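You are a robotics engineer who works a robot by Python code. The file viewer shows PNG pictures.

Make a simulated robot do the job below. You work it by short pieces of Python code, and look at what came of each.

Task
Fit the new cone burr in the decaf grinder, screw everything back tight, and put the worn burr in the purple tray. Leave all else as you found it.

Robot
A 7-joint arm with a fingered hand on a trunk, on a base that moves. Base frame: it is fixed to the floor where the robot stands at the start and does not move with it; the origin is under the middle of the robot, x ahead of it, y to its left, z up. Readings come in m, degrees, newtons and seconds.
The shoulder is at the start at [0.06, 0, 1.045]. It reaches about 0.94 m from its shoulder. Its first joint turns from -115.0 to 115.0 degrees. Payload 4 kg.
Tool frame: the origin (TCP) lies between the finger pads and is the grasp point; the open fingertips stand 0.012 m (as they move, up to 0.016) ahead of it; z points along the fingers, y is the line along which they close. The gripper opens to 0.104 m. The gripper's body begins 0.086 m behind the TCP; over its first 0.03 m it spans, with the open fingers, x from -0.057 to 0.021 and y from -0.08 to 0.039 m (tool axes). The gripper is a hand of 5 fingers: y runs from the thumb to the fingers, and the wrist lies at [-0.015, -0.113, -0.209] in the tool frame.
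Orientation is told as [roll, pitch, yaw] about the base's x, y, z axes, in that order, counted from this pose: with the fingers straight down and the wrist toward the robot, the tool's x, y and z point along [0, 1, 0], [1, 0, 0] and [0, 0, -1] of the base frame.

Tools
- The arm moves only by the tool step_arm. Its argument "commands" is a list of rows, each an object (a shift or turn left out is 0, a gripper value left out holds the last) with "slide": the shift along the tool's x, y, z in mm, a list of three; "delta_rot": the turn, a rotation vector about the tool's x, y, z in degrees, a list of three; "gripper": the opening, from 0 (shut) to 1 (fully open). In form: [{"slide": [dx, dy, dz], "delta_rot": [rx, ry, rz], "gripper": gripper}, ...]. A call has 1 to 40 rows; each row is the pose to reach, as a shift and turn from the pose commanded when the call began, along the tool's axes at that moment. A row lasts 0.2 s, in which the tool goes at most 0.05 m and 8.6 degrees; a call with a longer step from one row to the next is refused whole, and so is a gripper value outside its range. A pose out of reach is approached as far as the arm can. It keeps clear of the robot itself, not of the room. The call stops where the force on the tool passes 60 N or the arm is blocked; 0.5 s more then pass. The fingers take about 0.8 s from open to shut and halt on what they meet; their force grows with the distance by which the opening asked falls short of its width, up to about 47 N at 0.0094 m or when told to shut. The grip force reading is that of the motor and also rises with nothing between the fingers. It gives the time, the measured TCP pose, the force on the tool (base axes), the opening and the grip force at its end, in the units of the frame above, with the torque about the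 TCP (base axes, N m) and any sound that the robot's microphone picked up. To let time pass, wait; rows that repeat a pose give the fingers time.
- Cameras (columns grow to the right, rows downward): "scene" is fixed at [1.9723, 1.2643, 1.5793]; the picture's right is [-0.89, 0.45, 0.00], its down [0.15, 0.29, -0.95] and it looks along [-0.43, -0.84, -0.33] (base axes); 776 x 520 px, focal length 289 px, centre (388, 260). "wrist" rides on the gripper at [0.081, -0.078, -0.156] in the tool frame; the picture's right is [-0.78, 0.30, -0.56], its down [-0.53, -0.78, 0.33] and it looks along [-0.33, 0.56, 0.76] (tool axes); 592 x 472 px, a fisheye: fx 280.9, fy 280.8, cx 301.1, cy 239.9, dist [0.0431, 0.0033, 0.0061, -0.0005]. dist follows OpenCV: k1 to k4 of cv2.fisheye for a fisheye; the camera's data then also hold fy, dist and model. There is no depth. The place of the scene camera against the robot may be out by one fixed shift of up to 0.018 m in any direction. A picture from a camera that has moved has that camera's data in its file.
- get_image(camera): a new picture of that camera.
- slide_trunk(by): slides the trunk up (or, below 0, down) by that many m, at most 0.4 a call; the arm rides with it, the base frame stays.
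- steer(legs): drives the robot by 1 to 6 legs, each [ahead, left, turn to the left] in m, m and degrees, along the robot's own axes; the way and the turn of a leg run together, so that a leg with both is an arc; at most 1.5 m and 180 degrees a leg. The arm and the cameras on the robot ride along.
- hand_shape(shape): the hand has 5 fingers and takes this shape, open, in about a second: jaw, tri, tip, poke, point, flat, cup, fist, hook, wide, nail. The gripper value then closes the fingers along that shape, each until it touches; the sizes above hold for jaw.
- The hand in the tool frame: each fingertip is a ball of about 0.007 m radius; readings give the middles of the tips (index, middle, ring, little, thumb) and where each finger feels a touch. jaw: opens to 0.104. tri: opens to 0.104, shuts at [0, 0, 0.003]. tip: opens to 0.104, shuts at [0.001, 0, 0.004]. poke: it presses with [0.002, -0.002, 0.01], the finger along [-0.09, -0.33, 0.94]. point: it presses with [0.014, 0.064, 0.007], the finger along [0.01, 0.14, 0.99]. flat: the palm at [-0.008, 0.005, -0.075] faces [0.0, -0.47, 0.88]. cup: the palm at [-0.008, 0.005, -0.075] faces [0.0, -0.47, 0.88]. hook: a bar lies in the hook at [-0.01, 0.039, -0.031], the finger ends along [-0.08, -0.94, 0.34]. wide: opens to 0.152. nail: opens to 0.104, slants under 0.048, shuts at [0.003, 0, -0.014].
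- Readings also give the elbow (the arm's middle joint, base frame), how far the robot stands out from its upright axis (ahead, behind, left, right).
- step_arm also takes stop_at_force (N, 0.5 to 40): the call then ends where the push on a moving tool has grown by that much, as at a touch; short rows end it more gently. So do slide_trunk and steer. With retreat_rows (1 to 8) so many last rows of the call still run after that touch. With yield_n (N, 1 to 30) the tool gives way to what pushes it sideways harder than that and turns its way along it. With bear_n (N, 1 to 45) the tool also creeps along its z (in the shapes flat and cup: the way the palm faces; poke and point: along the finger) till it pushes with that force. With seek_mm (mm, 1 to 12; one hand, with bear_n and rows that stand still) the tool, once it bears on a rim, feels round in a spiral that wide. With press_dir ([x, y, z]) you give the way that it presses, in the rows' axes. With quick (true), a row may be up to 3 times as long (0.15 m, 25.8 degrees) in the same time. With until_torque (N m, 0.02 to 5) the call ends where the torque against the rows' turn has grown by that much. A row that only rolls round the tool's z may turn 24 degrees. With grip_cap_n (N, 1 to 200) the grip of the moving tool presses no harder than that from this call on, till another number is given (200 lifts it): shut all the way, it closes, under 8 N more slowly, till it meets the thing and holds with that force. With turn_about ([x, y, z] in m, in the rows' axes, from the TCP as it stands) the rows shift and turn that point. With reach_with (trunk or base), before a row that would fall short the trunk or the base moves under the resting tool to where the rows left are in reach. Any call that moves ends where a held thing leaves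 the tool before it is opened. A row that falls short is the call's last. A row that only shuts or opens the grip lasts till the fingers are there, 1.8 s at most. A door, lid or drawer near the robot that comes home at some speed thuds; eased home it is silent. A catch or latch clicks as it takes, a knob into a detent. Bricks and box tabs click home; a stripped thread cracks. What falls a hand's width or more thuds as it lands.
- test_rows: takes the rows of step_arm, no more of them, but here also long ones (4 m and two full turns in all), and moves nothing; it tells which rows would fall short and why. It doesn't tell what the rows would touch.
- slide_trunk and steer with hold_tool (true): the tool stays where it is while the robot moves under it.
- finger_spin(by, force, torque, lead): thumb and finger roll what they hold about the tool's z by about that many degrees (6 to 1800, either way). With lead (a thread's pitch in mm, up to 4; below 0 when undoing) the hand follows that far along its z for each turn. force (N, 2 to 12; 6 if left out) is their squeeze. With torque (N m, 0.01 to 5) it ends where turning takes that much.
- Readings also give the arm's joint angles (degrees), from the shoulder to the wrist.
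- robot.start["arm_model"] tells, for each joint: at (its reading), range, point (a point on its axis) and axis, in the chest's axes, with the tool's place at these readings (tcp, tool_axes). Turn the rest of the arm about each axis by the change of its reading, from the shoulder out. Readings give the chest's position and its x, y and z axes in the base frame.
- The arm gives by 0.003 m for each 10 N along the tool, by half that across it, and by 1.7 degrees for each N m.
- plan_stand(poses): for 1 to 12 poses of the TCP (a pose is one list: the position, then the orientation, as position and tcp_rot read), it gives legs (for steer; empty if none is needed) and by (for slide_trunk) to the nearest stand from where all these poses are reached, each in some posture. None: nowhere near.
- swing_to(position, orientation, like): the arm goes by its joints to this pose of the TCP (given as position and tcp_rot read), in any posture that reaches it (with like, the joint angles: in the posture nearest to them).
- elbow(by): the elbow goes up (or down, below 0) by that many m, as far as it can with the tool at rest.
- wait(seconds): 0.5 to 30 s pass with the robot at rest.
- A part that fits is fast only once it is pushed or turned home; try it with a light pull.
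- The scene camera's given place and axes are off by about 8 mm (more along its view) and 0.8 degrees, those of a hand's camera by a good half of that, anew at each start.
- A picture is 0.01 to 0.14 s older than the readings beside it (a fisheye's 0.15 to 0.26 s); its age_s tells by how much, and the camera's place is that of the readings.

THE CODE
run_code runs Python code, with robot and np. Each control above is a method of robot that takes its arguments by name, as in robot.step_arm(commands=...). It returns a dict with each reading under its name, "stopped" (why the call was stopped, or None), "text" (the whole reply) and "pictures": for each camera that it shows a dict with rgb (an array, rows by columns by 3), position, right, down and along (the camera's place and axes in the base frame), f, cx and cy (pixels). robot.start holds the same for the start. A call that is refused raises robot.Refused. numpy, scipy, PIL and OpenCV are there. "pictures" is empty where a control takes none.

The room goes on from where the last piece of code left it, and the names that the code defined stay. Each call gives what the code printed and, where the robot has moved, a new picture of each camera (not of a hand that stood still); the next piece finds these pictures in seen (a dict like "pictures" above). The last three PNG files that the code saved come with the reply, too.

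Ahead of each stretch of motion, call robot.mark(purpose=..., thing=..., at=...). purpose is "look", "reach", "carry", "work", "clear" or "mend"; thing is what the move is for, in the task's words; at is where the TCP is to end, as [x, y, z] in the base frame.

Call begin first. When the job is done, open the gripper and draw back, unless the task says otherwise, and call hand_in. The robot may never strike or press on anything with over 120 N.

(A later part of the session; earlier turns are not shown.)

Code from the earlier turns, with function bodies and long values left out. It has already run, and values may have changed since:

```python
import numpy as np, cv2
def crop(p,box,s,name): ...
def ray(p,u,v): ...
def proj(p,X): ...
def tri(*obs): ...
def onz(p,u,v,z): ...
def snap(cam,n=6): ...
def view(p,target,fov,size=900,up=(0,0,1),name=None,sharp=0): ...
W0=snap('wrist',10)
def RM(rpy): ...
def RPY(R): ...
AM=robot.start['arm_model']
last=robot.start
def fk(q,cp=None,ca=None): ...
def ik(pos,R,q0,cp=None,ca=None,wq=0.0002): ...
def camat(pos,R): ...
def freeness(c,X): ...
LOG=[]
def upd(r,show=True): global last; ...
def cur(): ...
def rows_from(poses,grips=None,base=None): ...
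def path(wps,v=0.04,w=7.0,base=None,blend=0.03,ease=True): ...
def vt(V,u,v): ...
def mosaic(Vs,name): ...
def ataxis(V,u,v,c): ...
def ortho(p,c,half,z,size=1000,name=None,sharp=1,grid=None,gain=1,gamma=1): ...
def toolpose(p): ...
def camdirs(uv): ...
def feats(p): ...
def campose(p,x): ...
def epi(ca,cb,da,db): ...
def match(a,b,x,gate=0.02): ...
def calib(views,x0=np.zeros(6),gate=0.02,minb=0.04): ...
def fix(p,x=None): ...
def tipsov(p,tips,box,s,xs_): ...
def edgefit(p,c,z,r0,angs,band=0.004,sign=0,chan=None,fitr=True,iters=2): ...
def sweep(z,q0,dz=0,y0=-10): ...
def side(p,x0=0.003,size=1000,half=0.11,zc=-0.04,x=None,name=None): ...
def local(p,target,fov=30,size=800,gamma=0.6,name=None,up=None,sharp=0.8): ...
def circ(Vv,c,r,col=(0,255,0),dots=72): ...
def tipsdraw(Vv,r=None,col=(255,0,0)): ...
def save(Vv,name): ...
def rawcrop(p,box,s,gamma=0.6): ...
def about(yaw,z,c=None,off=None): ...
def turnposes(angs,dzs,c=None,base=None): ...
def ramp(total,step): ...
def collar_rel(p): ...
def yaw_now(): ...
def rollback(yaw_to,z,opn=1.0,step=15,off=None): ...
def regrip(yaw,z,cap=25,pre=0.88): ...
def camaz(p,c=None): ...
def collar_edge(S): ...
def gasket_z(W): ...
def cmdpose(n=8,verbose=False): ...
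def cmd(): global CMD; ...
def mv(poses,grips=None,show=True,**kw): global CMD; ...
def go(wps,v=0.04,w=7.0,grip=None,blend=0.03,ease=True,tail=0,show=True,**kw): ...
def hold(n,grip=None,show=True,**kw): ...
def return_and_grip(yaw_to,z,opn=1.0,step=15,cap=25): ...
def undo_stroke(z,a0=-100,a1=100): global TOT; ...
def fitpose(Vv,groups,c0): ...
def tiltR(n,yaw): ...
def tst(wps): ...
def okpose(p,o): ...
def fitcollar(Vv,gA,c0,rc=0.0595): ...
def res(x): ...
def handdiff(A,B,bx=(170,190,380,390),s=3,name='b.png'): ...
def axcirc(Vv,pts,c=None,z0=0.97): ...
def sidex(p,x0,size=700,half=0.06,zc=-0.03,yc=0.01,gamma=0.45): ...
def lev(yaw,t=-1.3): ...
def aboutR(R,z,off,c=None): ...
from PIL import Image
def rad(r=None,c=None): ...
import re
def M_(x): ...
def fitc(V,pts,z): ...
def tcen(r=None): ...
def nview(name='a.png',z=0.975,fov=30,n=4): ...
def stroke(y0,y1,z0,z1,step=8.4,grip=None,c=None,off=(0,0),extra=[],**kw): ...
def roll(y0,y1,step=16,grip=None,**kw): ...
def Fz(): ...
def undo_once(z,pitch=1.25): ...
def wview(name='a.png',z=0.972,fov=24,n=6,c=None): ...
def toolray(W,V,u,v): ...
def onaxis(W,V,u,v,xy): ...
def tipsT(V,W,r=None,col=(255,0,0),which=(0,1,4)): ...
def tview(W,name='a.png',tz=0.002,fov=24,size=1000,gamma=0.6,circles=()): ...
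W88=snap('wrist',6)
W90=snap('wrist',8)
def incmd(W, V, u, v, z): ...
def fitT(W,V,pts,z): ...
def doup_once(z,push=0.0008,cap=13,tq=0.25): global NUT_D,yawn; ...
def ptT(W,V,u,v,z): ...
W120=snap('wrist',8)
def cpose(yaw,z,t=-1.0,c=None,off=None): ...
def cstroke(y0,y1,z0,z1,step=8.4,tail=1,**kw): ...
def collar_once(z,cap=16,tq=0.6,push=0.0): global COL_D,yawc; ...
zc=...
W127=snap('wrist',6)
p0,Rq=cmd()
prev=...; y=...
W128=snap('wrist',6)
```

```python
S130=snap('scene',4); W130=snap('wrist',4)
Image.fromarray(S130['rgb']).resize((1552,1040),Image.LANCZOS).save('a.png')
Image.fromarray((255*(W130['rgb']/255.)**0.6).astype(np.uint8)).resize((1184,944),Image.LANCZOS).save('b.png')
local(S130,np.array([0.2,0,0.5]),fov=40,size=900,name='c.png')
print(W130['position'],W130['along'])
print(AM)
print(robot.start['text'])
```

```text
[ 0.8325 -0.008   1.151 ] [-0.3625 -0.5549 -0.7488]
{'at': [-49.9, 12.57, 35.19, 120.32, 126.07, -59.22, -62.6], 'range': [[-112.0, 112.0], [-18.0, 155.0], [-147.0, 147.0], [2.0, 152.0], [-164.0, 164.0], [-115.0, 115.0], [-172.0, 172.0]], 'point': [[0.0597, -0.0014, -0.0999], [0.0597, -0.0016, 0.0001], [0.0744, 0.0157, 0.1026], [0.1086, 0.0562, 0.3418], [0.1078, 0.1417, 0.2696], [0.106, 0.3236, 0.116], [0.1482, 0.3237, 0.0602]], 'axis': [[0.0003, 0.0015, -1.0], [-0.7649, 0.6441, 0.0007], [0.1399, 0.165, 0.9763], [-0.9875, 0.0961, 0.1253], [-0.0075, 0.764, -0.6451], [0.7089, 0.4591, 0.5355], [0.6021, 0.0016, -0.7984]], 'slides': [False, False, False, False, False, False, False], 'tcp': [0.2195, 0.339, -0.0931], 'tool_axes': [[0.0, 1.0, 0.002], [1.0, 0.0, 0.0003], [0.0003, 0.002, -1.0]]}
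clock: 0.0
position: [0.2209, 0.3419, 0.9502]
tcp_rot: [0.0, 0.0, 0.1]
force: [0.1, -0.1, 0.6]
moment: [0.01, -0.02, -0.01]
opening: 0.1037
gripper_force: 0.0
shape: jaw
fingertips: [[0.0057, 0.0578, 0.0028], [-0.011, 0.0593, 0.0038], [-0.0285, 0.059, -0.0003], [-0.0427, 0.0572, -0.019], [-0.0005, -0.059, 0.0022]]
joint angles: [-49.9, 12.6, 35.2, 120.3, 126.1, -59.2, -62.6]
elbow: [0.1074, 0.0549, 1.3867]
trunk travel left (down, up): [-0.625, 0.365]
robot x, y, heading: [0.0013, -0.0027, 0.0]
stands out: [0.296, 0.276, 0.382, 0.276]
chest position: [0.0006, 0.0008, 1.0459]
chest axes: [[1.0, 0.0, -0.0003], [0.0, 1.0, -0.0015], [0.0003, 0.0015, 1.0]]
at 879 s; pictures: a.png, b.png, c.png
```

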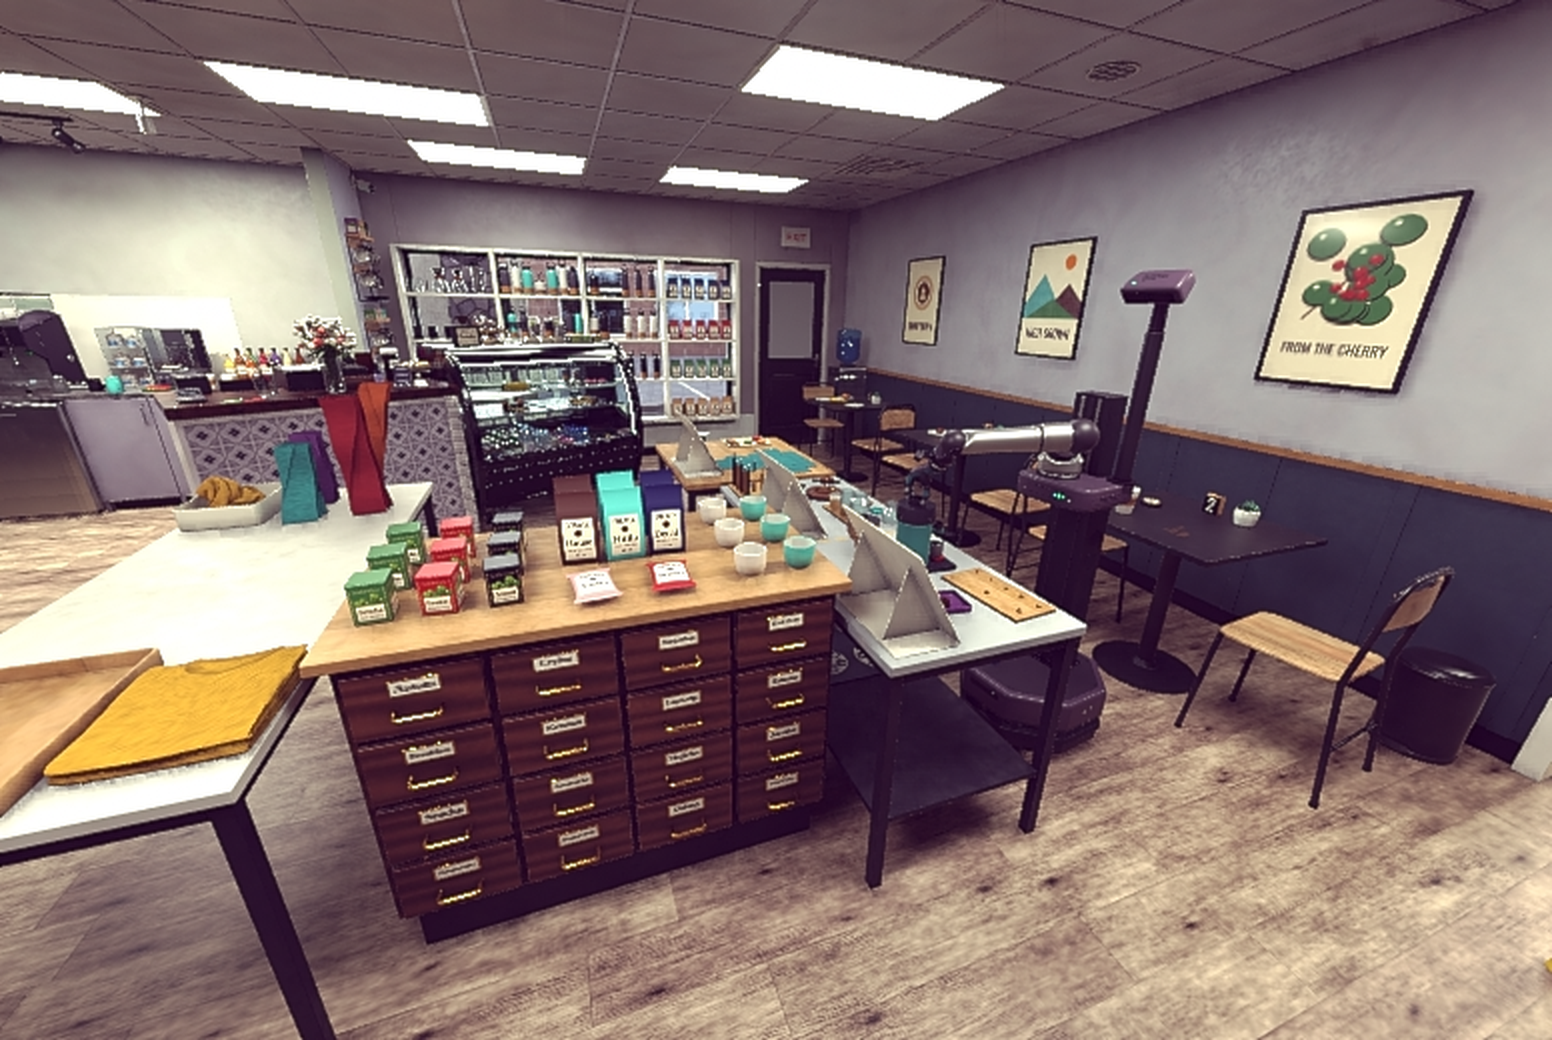

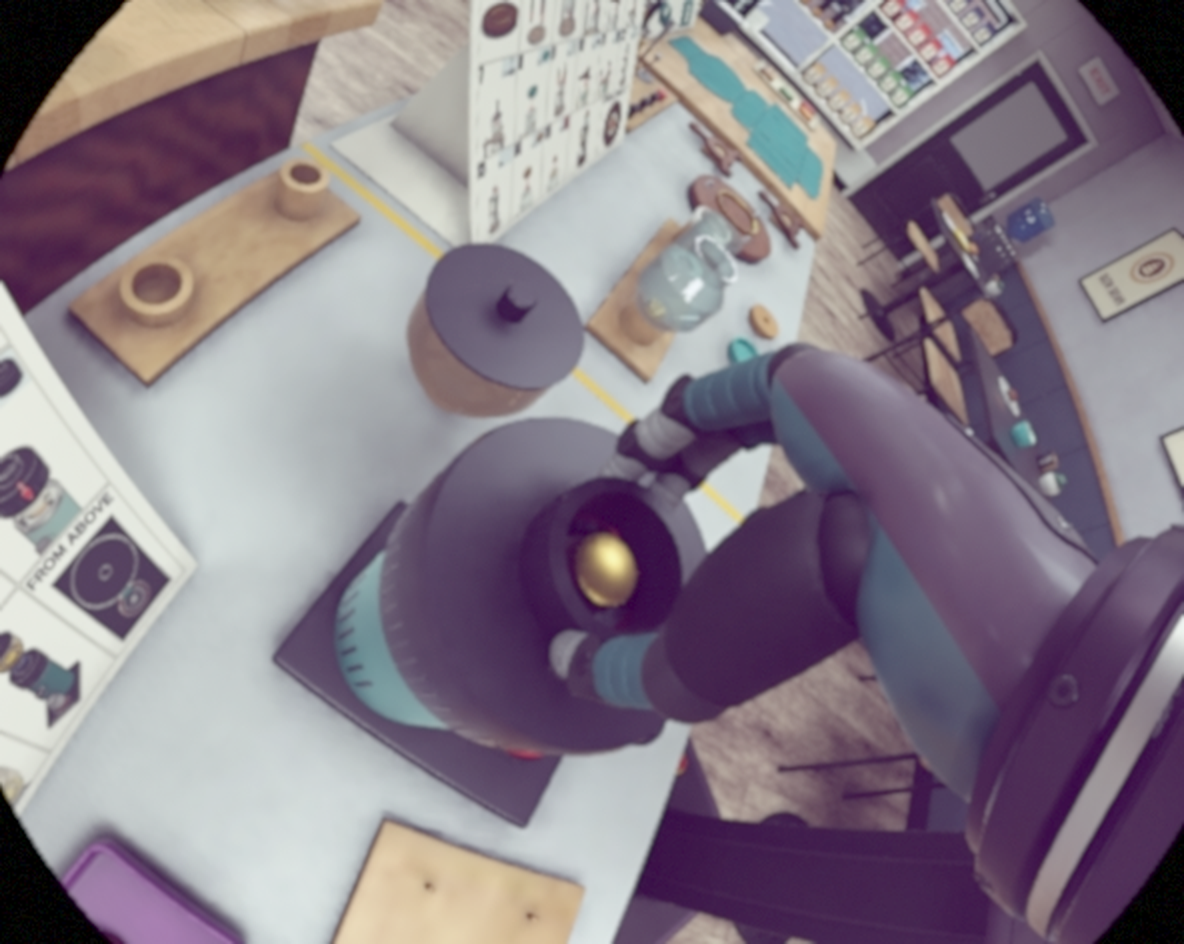

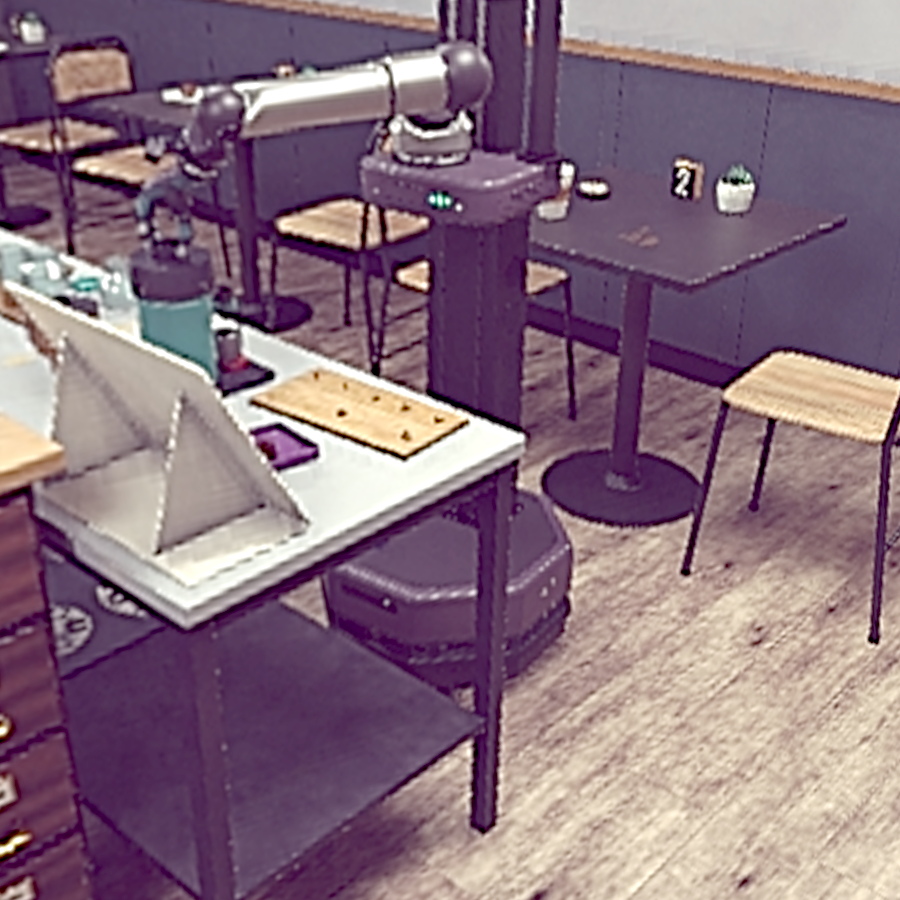

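```python
names=[k for k in globals() if k[0]=='W' and k[1:].split('_')[0].rstrip('abcdefgh').isdigit()]
info=[]
for k in names:
    w=globals()[k]
    if isinstance(w,dict) and 'rgb' in w and 'position' in w:
        info.append((k,np.round(w['position'],3),np.round(w['along'],2)))
for i in info: print(i)
```

```text
]), array([ 0.22,  0.6 , -0.77]))
('W17', array([ 0.675, -0.166,  1.147]), array([ 0.23,  0.61, -0.76]))
('W18', array([ 0.676, -0.166,  1.155]), array([ 0.23,  0.61, -0.76]))
('W19', array([ 0.652, -0.042,  1.219]), array([ 0.6 , -0.21, -0.77]))
('W20', array([0.666, 0.007, 1.168]), array([ 0.56, -0.33, -0.76]))
('W21', array([0.666, 0.006, 1.25 ]), array([ 0.55, -0.33, -0.76]))
('W21b', array([0.666, 0.006, 1.25 ]), array([ 0.55, -0.33, -0.76]))
('W22', array([0.667, 0.008, 1.176]), array([ 0.55, -0.34, -0.76]))
('W23', array([0.667, 0.008, 1.176]), array([ 0.55, -0.34, -0.76]))
('W24', array([0.638, 0.044, 1.16 ]), array([ 0.59, -0.53, -0.6 ]))
('W25', array([0.65 , 0.033, 1.132]), array([ 0.58, -0.51, -0.64]))
('W26', array([0.671, 0.027, 1.151]), array([ 0.53, -0.49, -0.7 ]))
('W27', array([0.716, 0.033, 1.16 ]), array([ 0.32, -0.57, -0.76]))
('W28', array([0.736, 0.036, 1.157]), array([ 0.21, -0.62, -0.76]))
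('W29', array([ 0.658, -0.003,  1.159]), array([ 0.58, -0.28, -0.76]))
('W30', array([ 0.658, -0.001,  1.16 ]), array([ 0.58, -0.29, -0.76]))
('W31', array([ 0.658, -0.001,  1.241]), array([ 0.58, -0.29, -0.76]))
('W32', array([ 0.549, -0.153,  0.985]), array([ 0.49, -0.42, -0.76]))
('W33', array([0.68 , 0.02 , 1.211]), array([ 0.49, -0.43, -0.76]))
('W34', array([0.742, 0.036, 1.159]), array([ 0.16, -0.63, -0.76]))
('W35', array([0.743, 0.033, 1.119]), array([ 0.16, -0.63, -0.76]))
('W36', array([0.743, 0.034, 1.121]), array([ 0.16, -0.63, -0.76]))
('W37', array([0.745, 0.036, 1.133]), array([ 0.16, -0.63, -0.76]))
('W38', array([0.744, 0.035, 1.134]), array([ 0.16, -0.63, -0.76]))
('W39', array([0.746, 0.036, 1.139]), array([ 0.16, -0.63, -0.76]))
('W40', array([0.745, 0.037, 1.14 ]), array([ 0.16, -0.63, -0.76]))
('W41', array([0.742, 0.038, 1.135]), array([ 0.17, -0.64, -0.75]))
('W42', array([0.742, 0.038, 1.142]), array([ 0.17, -0.64, -0.75]))
('W43', array([0.738, 0.038, 1.115]), array([ 0.19, -0.63, -0.75]))
('W44', array([0.736, 0.037, 1.123]), array([ 0.19, -0.63, -0.75]))
('W45', array([0.736, 0.037, 1.122]), array([ 0.19, -0.63, -0.75]))
('W46', array([0.739, 0.04 , 1.131]), array([ 0.19, -0.63, -0.75]))
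('W47', array([0.738, 0.04 , 1.135]), array([ 0.19, -0.63, -0.75]))
('W48', array([0.738, 0.04 , 1.135]), array([ 0.19, -0.63, -0.75]))
('W49', array([0.741, 0.041, 1.148]), array([ 0.19, -0.63, -0.75]))
('W50', array([0.74 , 0.036, 1.146]), array([ 0.18, -0.62, -0.76]))
('W51', array([0.666, 0.001, 1.156]), array([ 0.59, -0.31, -0.75]))
('W52', array([ 0.632, -0.04 ,  1.112]), array([ 0.66, -0.03, -0.75]))
('W53', array([ 0.633, -0.041,  1.123]), array([ 0.66, -0.03, -0.75]))
('W54', array([ 0.632, -0.04 ,  1.134]), array([ 0.66, -0.03, -0.75]))
('W55', array([0.737, 0.159, 0.931]), array([ 0.49, -0.45, -0.75]))
('W56', array([0.737, 0.159, 0.931]), array([ 0.49, -0.45, -0.75]))
('W57', array([0.773, 0.032, 1.176]), array([-0.01, -0.65, -0.76]))
('W58', array([0.818, 0.01 , 1.139]), array([-0.29, -0.59, -0.76]))
('W59', array([0.817, 0.01 , 1.14 ]), array([-0.27, -0.59, -0.76]))
('W60', array([ 0.669, -0.162,  1.141]), array([ 0.28,  0.59, -0.76]))
('W61', array([ 0.644, -0.075,  1.144]), array([ 0.65,  0.02, -0.76]))
('W62', array([ 0.644, -0.075,  1.144]), array([ 0.65,  0.02, -0.76]))
('W63', array([ 0.642, -0.047,  1.184]), array([ 0.64, -0.07, -0.76]))
('W64', array([ 0.834, -0.014,  1.143]), array([-0.38, -0.53, -0.76]))
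('W65', array([ 0.662, -0.162,  1.145]), array([ 0.34,  0.56, -0.76]))
('W66', array([ 0.664, -0.164,  1.145]), array([ 0.33,  0.56, -0.76]))
('W67', array([ 0.665, -0.164,  1.145]), array([ 0.34,  0.55, -0.76]))
('W68', array([ 0.665, -0.163,  1.148]), array([ 0.33,  0.56, -0.76]))
('W69', array([ 0.623, -0.056,  1.195]), array([ 0.63,  0.15, -0.76]))
('W70', array([0.567, 0.188, 0.952]), array([ 0.56, -0.33, -0.76]))
('W71', array([0.569, 0.185, 0.94 ]), array([ 0.56, -0.33, -0.76]))
('W72', array([0.569, 0.185, 0.94 ]), array([ 0.56, -0.33, -0.76]))
('W73', array([ 0.64 , -0.036,  1.129]), array([ 0.66, -0.12, -0.74]))
('W74', array([ 0.641, -0.037,  1.127]), array([ 0.66, -0.12, -0.74]))
('W75', array([ 0.641, -0.037,  1.129]), array([ 0.66, -0.12, -0.74]))
('W76', array([ 0.64 , -0.038,  1.136]), array([ 0.66, -0.12, -0.74]))
('W77', array([0.511, 0.257, 0.95 ]), array([ 0.63, -0.23, -0.74]))
('W78', array([0.514, 0.254, 0.941]), array([ 0.63, -0.23, -0.74]))
('W79', array([0.511, 0.256, 0.939]), array([ 0.63, -0.23, -0.74]))
('W80', array([0.511, 0.256, 0.939]), array([ 0.63, -0.23, -0.74]))
('W81', array([ 0.645, -0.034,  1.137]), array([ 0.65, -0.14, -0.75]))
('W82', array([ 0.644, -0.032,  1.12 ]), array([ 0.65, -0.14, -0.75]))
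('W83', array([ 0.646, -0.034,  1.134]), array([ 0.65, -0.14, -0.75]))
('W84', array([ 0.641, -0.04 ,  1.108]), array([ 0.65, -0.1 , -0.75]))
('W85', array([ 0.641, -0.041,  1.106]), array([ 0.65, -0.1 , -0.75]))
('W86', array([ 0.64 , -0.038,  1.11 ]), array([ 0.65, -0.1 , -0.75]))
('W87', array([ 0.641, -0.04 ,  1.167]), array([ 0.65, -0.1 , -0.75]))
('W88', array([0.733, 0.227, 0.952]), array([ 0.66, -0.09, -0.75]))
('W89', array([0.733, 0.228, 0.93 ]), array([ 0.66, -0.1 , -0.75]))
('W90', array([0.581, 0.235, 0.968]), array([ 0.65, -0.1 , -0.75]))
('W91', array([0.577, 0.23 , 0.938]), array([ 0.66, -0.1 , -0.75]))
('W92', array([0.578, 0.233, 0.938]), array([ 0.66, -0.09, -0.75]))
('W93', array([0.578, 0.232, 0.95 ]), array([ 0.66, -0.1 , -0.75]))
('W94', array([ 0.641, -0.043,  1.156]), array([ 0.66, -0.09, -0.75]))
('W95', array([ 0.641, -0.043,  1.13 ]), array([ 0.66, -0.09, -0.75]))
('W96', array([ 0.64 , -0.045,  1.104]), array([ 0.66, -0.07, -0.75]))
('W97', array([ 0.639, -0.045,  1.105]), array([ 0.66, -0.07, -0.75]))
('W98', array([0.508, 0.255, 0.939]), array([ 0.63, -0.23, -0.74]))
('W99', array([0.509, 0.256, 0.954]), array([ 0.63, -0.23, -0.74]))
('W100', array([ 0.64 , -0.034,  1.154]), array([ 0.66, -0.12, -0.74]))
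('W101', array([ 0.641, -0.039,  1.13 ]), array([ 0.66, -0.12, -0.74]))
('W102', array([ 0.641, -0.04 ,  1.13 ]), array([ 0.66, -0.12, -0.74]))
('W103', array([0.57 , 0.183, 0.938]), array([ 0.55, -0.34, -0.76]))
('W104', array([ 0.646, -0.035,  1.166]), array([ 0.64, -0.12, -0.76]))
('W105', array([ 0.646, -0.038,  1.153]), array([ 0.63, -0.12, -0.76]))
('W106', array([ 0.645, -0.037,  1.146]), array([ 0.64, -0.12, -0.76]))
('W107', array([ 0.83 , -0.014,  1.146]), array([-0.38, -0.53, -0.76]))
('W108', array([ 0.833, -0.013,  1.142]), array([-0.38, -0.53, -0.76]))
('W109', array([ 0.833, -0.014,  1.14 ]), array([-0.38, -0.52, -0.76]))
('W110', array([ 0.832, -0.015,  1.14 ]), array([-0.38, -0.53, -0.76]))
('W111', array([ 0.642, -0.038,  1.14 ]), array([ 0.64, -0.1 , -0.76]))
('W112', array([ 0.649, -0.024,  1.14 ]), array([ 0.62, -0.18, -0.76]))
('W113', array([ 0.646, -0.027,  1.189]), array([ 0.63, -0.18, -0.75]))
('W114', array([0.737, 0.158, 0.931]), array([ 0.49, -0.45, -0.75]))
('W115', array([0.74 , 0.16 , 0.946]), array([ 0.49, -0.45, -0.75]))
('W116', array([ 0.638, -0.044,  1.135]), array([ 0.66, -0.07, -0.75]))
('W117', array([ 0.637, -0.043,  1.125]), array([ 0.66, -0.07, -0.75]))
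('W118', array([ 0.637, -0.043,  1.117]), array([ 0.66, -0.06, -0.75]))
('W119', array([ 0.644, -0.035,  1.204]), array([ 0.62, -0.23, -0.75]))
('W120', array([ 0.545, -0.152,  1.007]), array([ 0.5 , -0.43, -0.75]))
('W121', array([ 0.544, -0.154,  0.983]), array([ 0.5 , -0.43, -0.75]))
('W122', array([ 0.544, -0.154,  1.011]), array([ 0.5 , -0.43, -0.75]))
('W123', array([ 0.636, -0.114,  1.179]), array([ 0.57,  0.33, -0.75]))
('W124', array([ 0.636, -0.114,  1.159]), array([ 0.57,  0.33, -0.75]))
('W125', array([ 0.832, -0.013,  1.157]), array([-0.38, -0.54, -0.75]))
('W126', array([ 0.833, -0.011,  1.153]), array([-0.38, -0.54, -0.75]))
('W127', array([0.819, 0.003, 1.152]), array([-0.29, -0.6 , -0.75]))
('W128', array([ 0.832, -0.008,  1.151]), array([-0.36, -0.55, -0.75]))
('W130', array([ 0.832, -0.008,  1.151]), array([-0.36, -0.55, -0.75]))
at 879 s; pictures: none, as the robot has not moved
```

```python
GK=np.array([0.2735,-0.0757,0.265])
def inview(w,X):
    d=X-np.array(w['position']); d/=np.linalg.norm(d); return np.degrees(np.arccos(d@np.array(w['along'])))
for k,_,_ in info:
    a=inview(globals()[k],GK)
    if a<62: print(k,round(a),end='; ')
ims=[]
for k in ['W64','W107','W125','W130']:
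    ims.append(local(globals()[k],GK,fov=40,size=600,gamma=0.5)['rgb'])
Image.fromarray(np.vstack([np.hstack(ims[:2]),np.hstack(ims[2:])])).save('a.png')
Image.fromarray((255*(W88['rgb']/255.)**0.8).astype(np.uint8)).resize((1184,944),Image.LANCZOS).save('b.png')
Image.fromarray((255*(W90['rgb']/255.)**0.8).astype(np.uint8)).resize((1184,944),Image.LANCZOS).save('c.png')
```

```text
W0 27; W1 34; W3 49; W4 57; W5 58; W6 58; W7 57; W7b 57; W11 46; W12 39; W13 39; W14 48; W15 53; W16 49; W17 49; W18 49; W19 60; W20 60; W21 58; W21b 58; W22 60; W23 60; W26 62; W27 53; W28 50; W29 61; W30 61; W31 59; W32 60; W33 57; W34 48; W35 49; W36 49; W37 49; W38 49; W39 49; W40 49; W41 49; W42 49; W43 50; W44 50; W45 50; W46 50; W47 50; W48 50; W49 50; W50 49; W51 62; W57 43; W58 33; W59 33; W60 51; W64 29; W65 53; W66 53; W67 53; W68 53; W69 61; W70 56; W71 56; W72 56; W77 57; W78 57; W79 57; W80 57; W98 57; W99 57; W103 56; W107 29; W108 29; W109 29; W110 29; W119 61; W120 61; W121 61; W122 61; W123 60; W124 60; W125 30; W126 29; W127 34; W128 31; W130 31;
at 879 s; pictures: a.png, b.png, c.png
```

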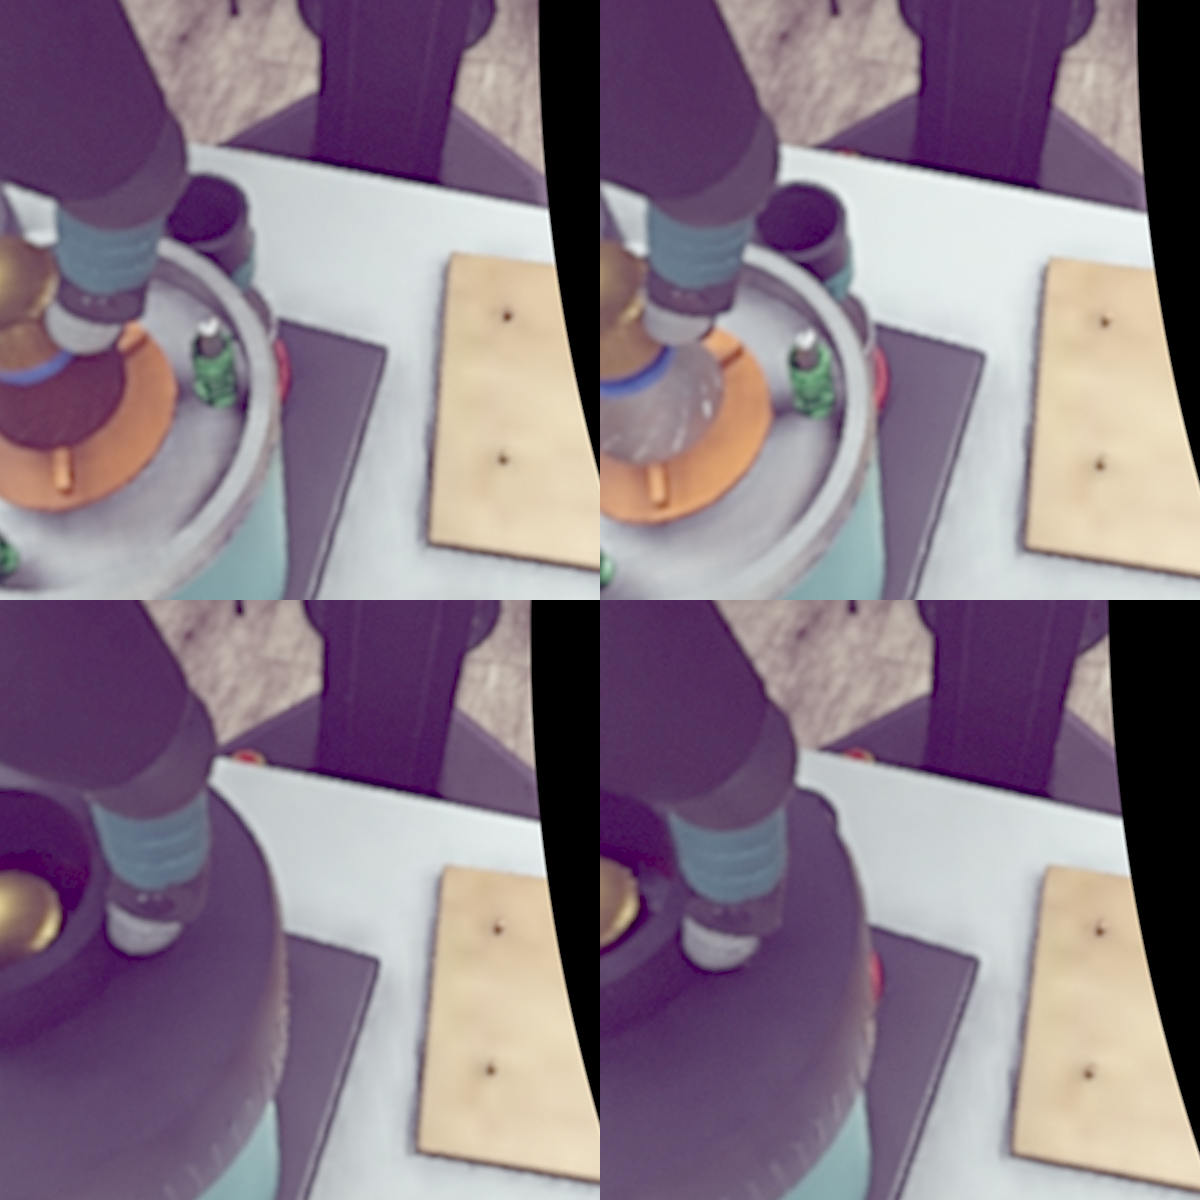

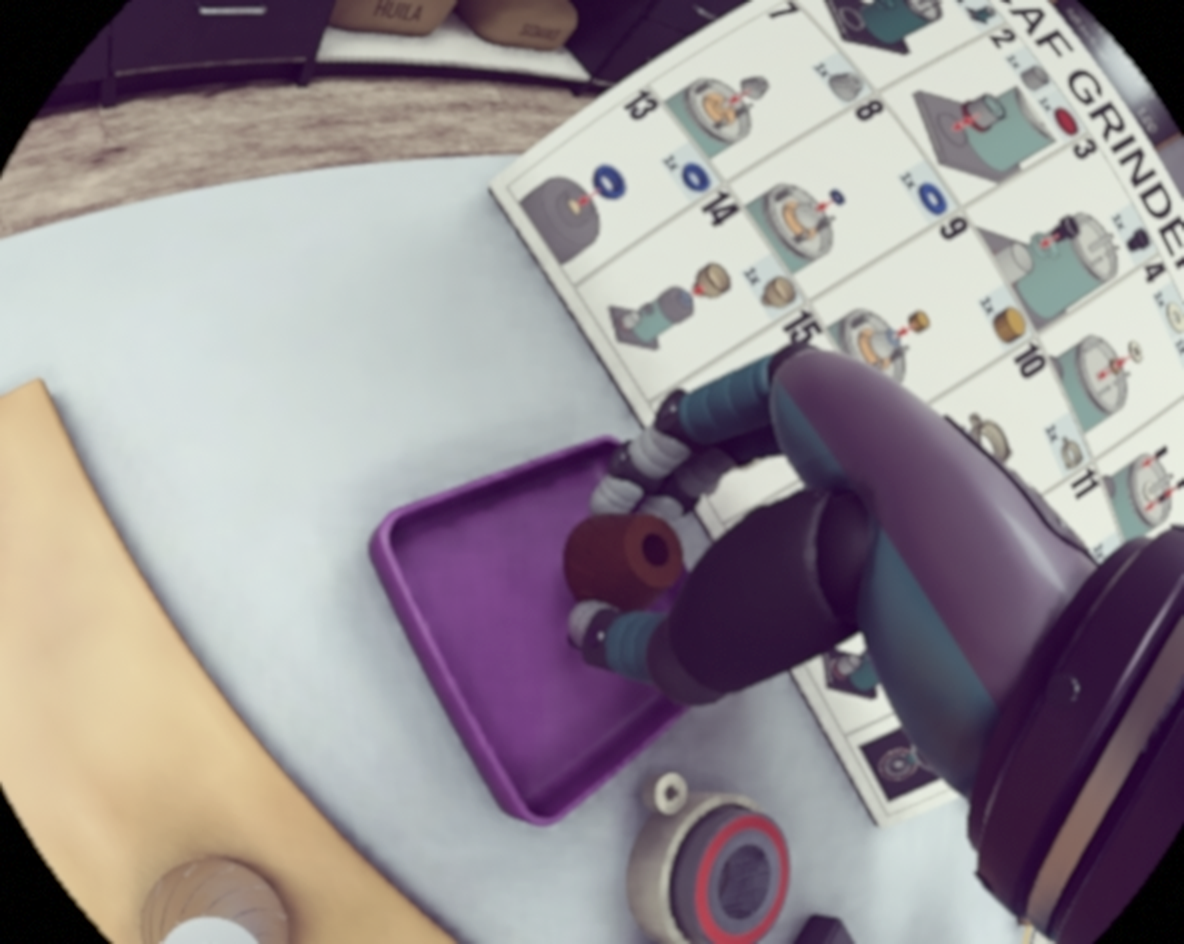

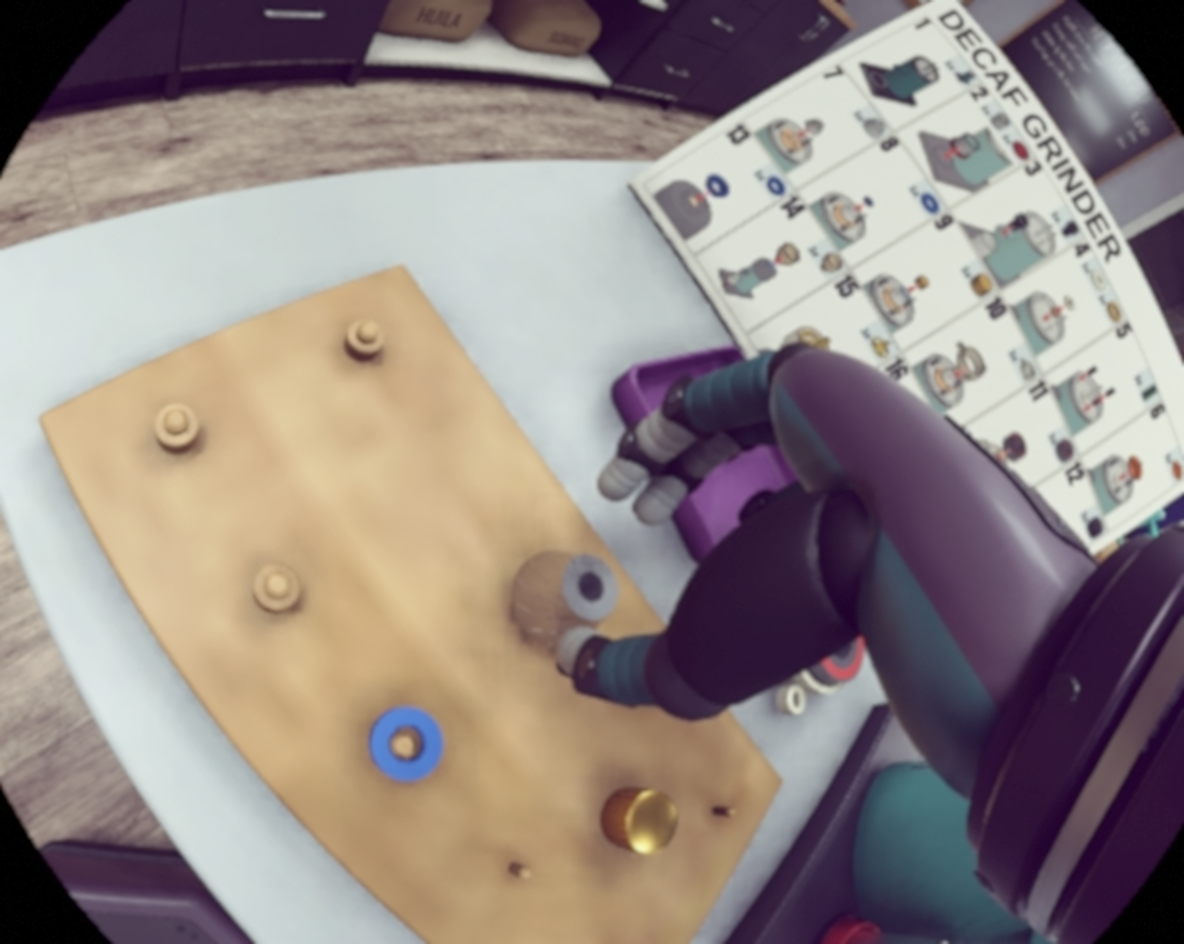

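```python
ims=[]
for k in ['W32','W120','W121','W122']:
    ims.append(local(globals()[k],GK,fov=45,size=600,gamma=0.5)['rgb'])
Image.fromarray(np.vstack([np.hstack(ims[:2]),np.hstack(ims[2:])])).save('a.png')
local(W120,GK,fov=14,size=900,gamma=0.5,name='b.png')
Image.fromarray((255*(W0['rgb']/255.)**0.6).astype(np.uint8)).resize((1184,944),Image.LANCZOS).save('c.png')
```

```text
at 879 s; pictures: a.png, b.png, c.png
```

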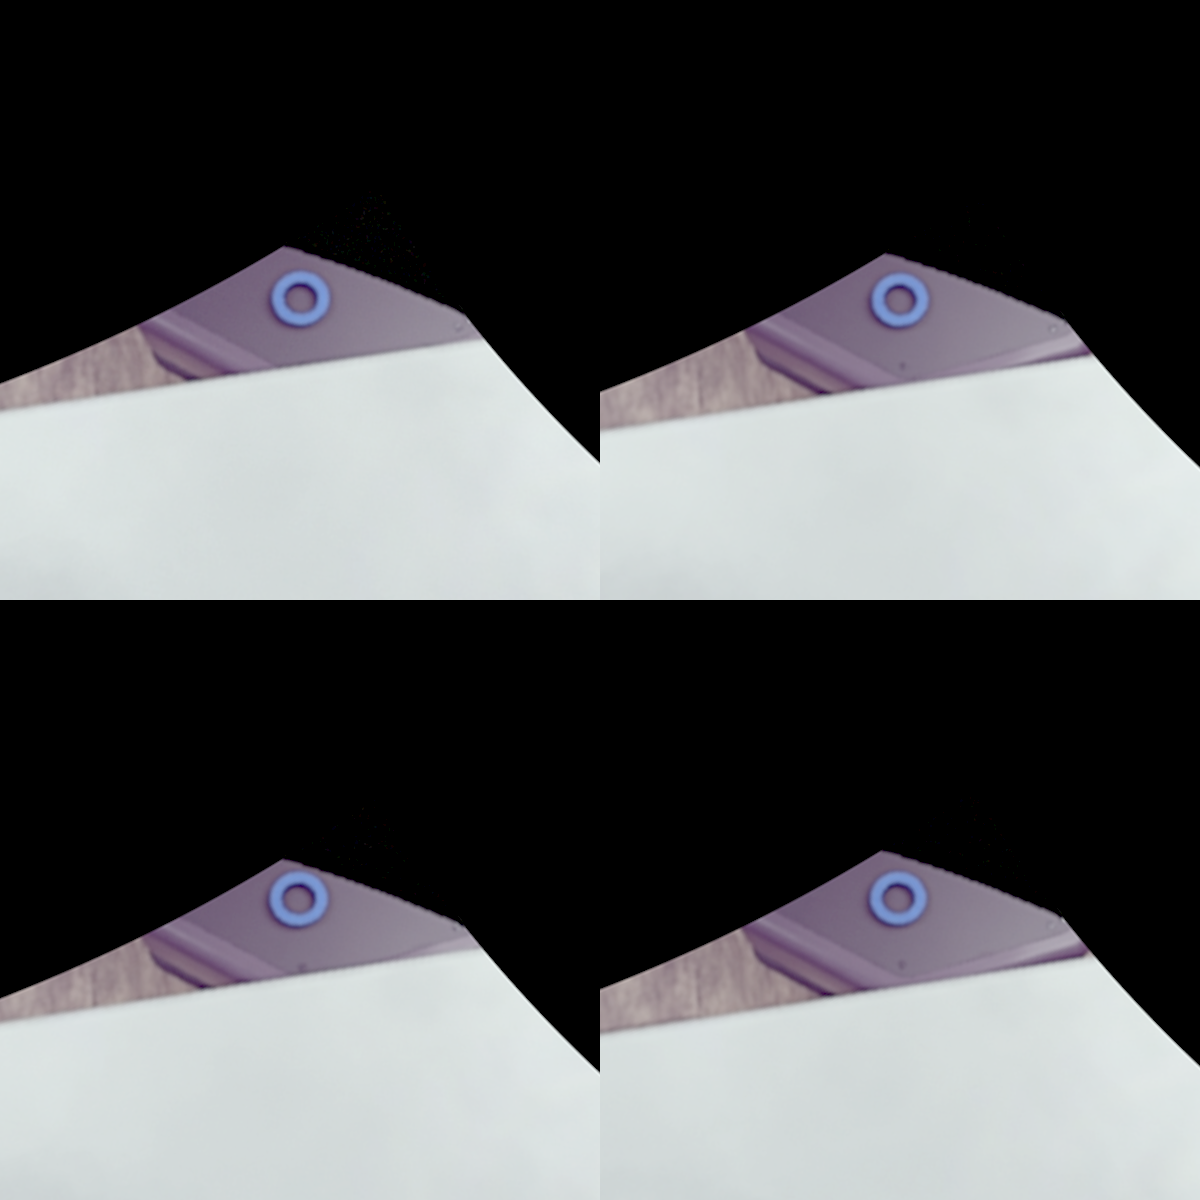

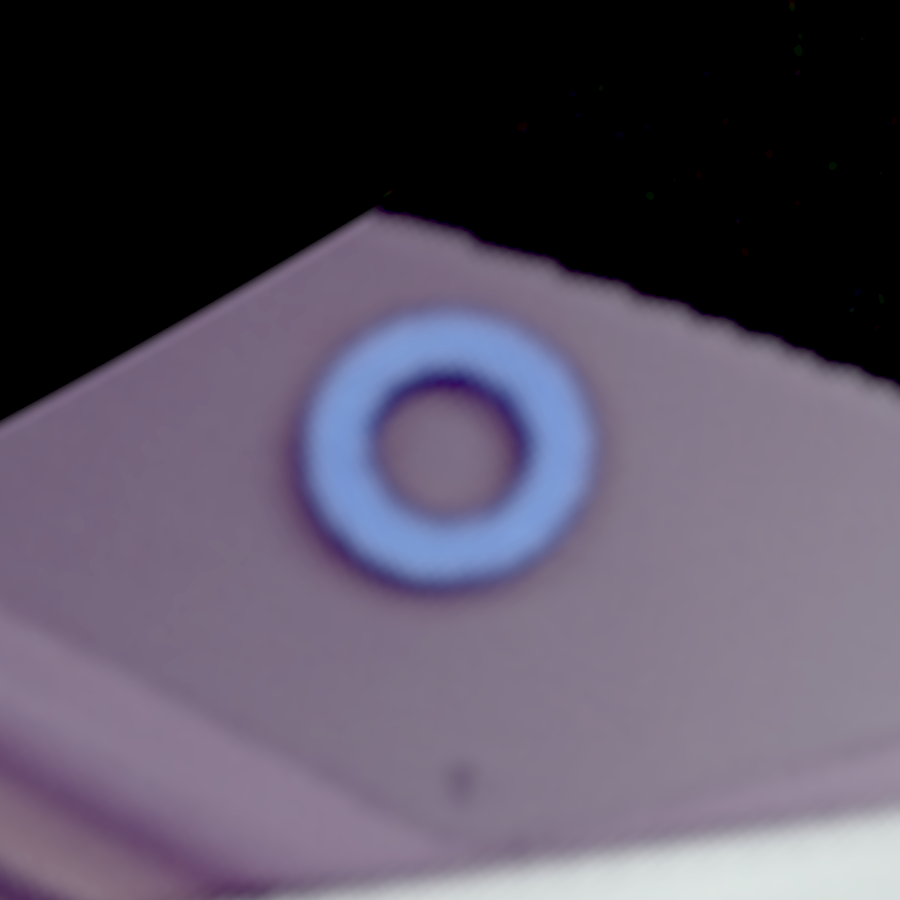

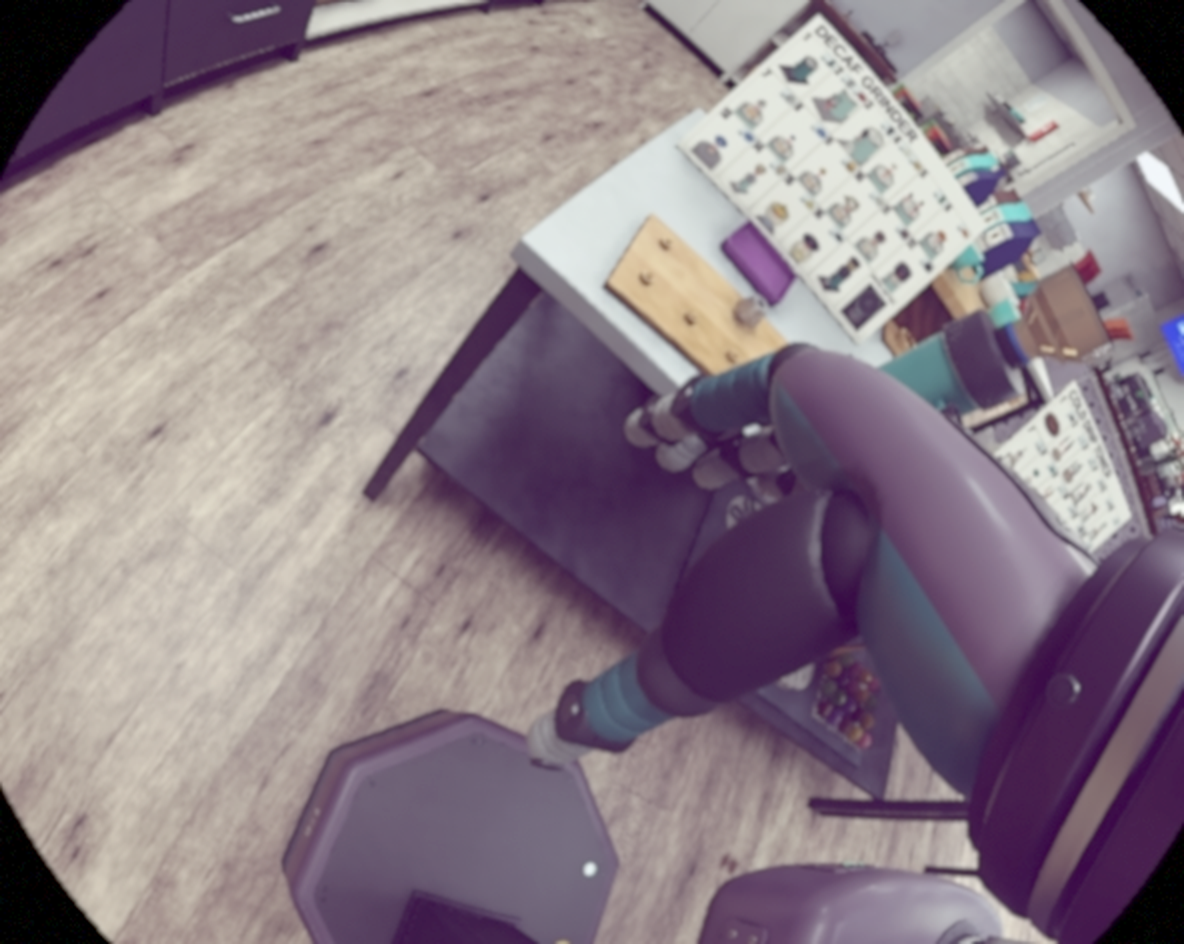

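```python
o=ortho(fix(W130),(0.45,-0.3),0.5,0.759,1000,'a.png',0.1,0.7)
o=ortho(fix(W130),(0.1,-0.5),0.9,0.0,1000,'b.png',0.2,0.7)
o=ortho(fix(W0),(0.05,0.0),0.35,0.255,1000,'c.png',0.05,0.5)
```

```text
at 879 s; pictures: a.png, b.png, c.png
```

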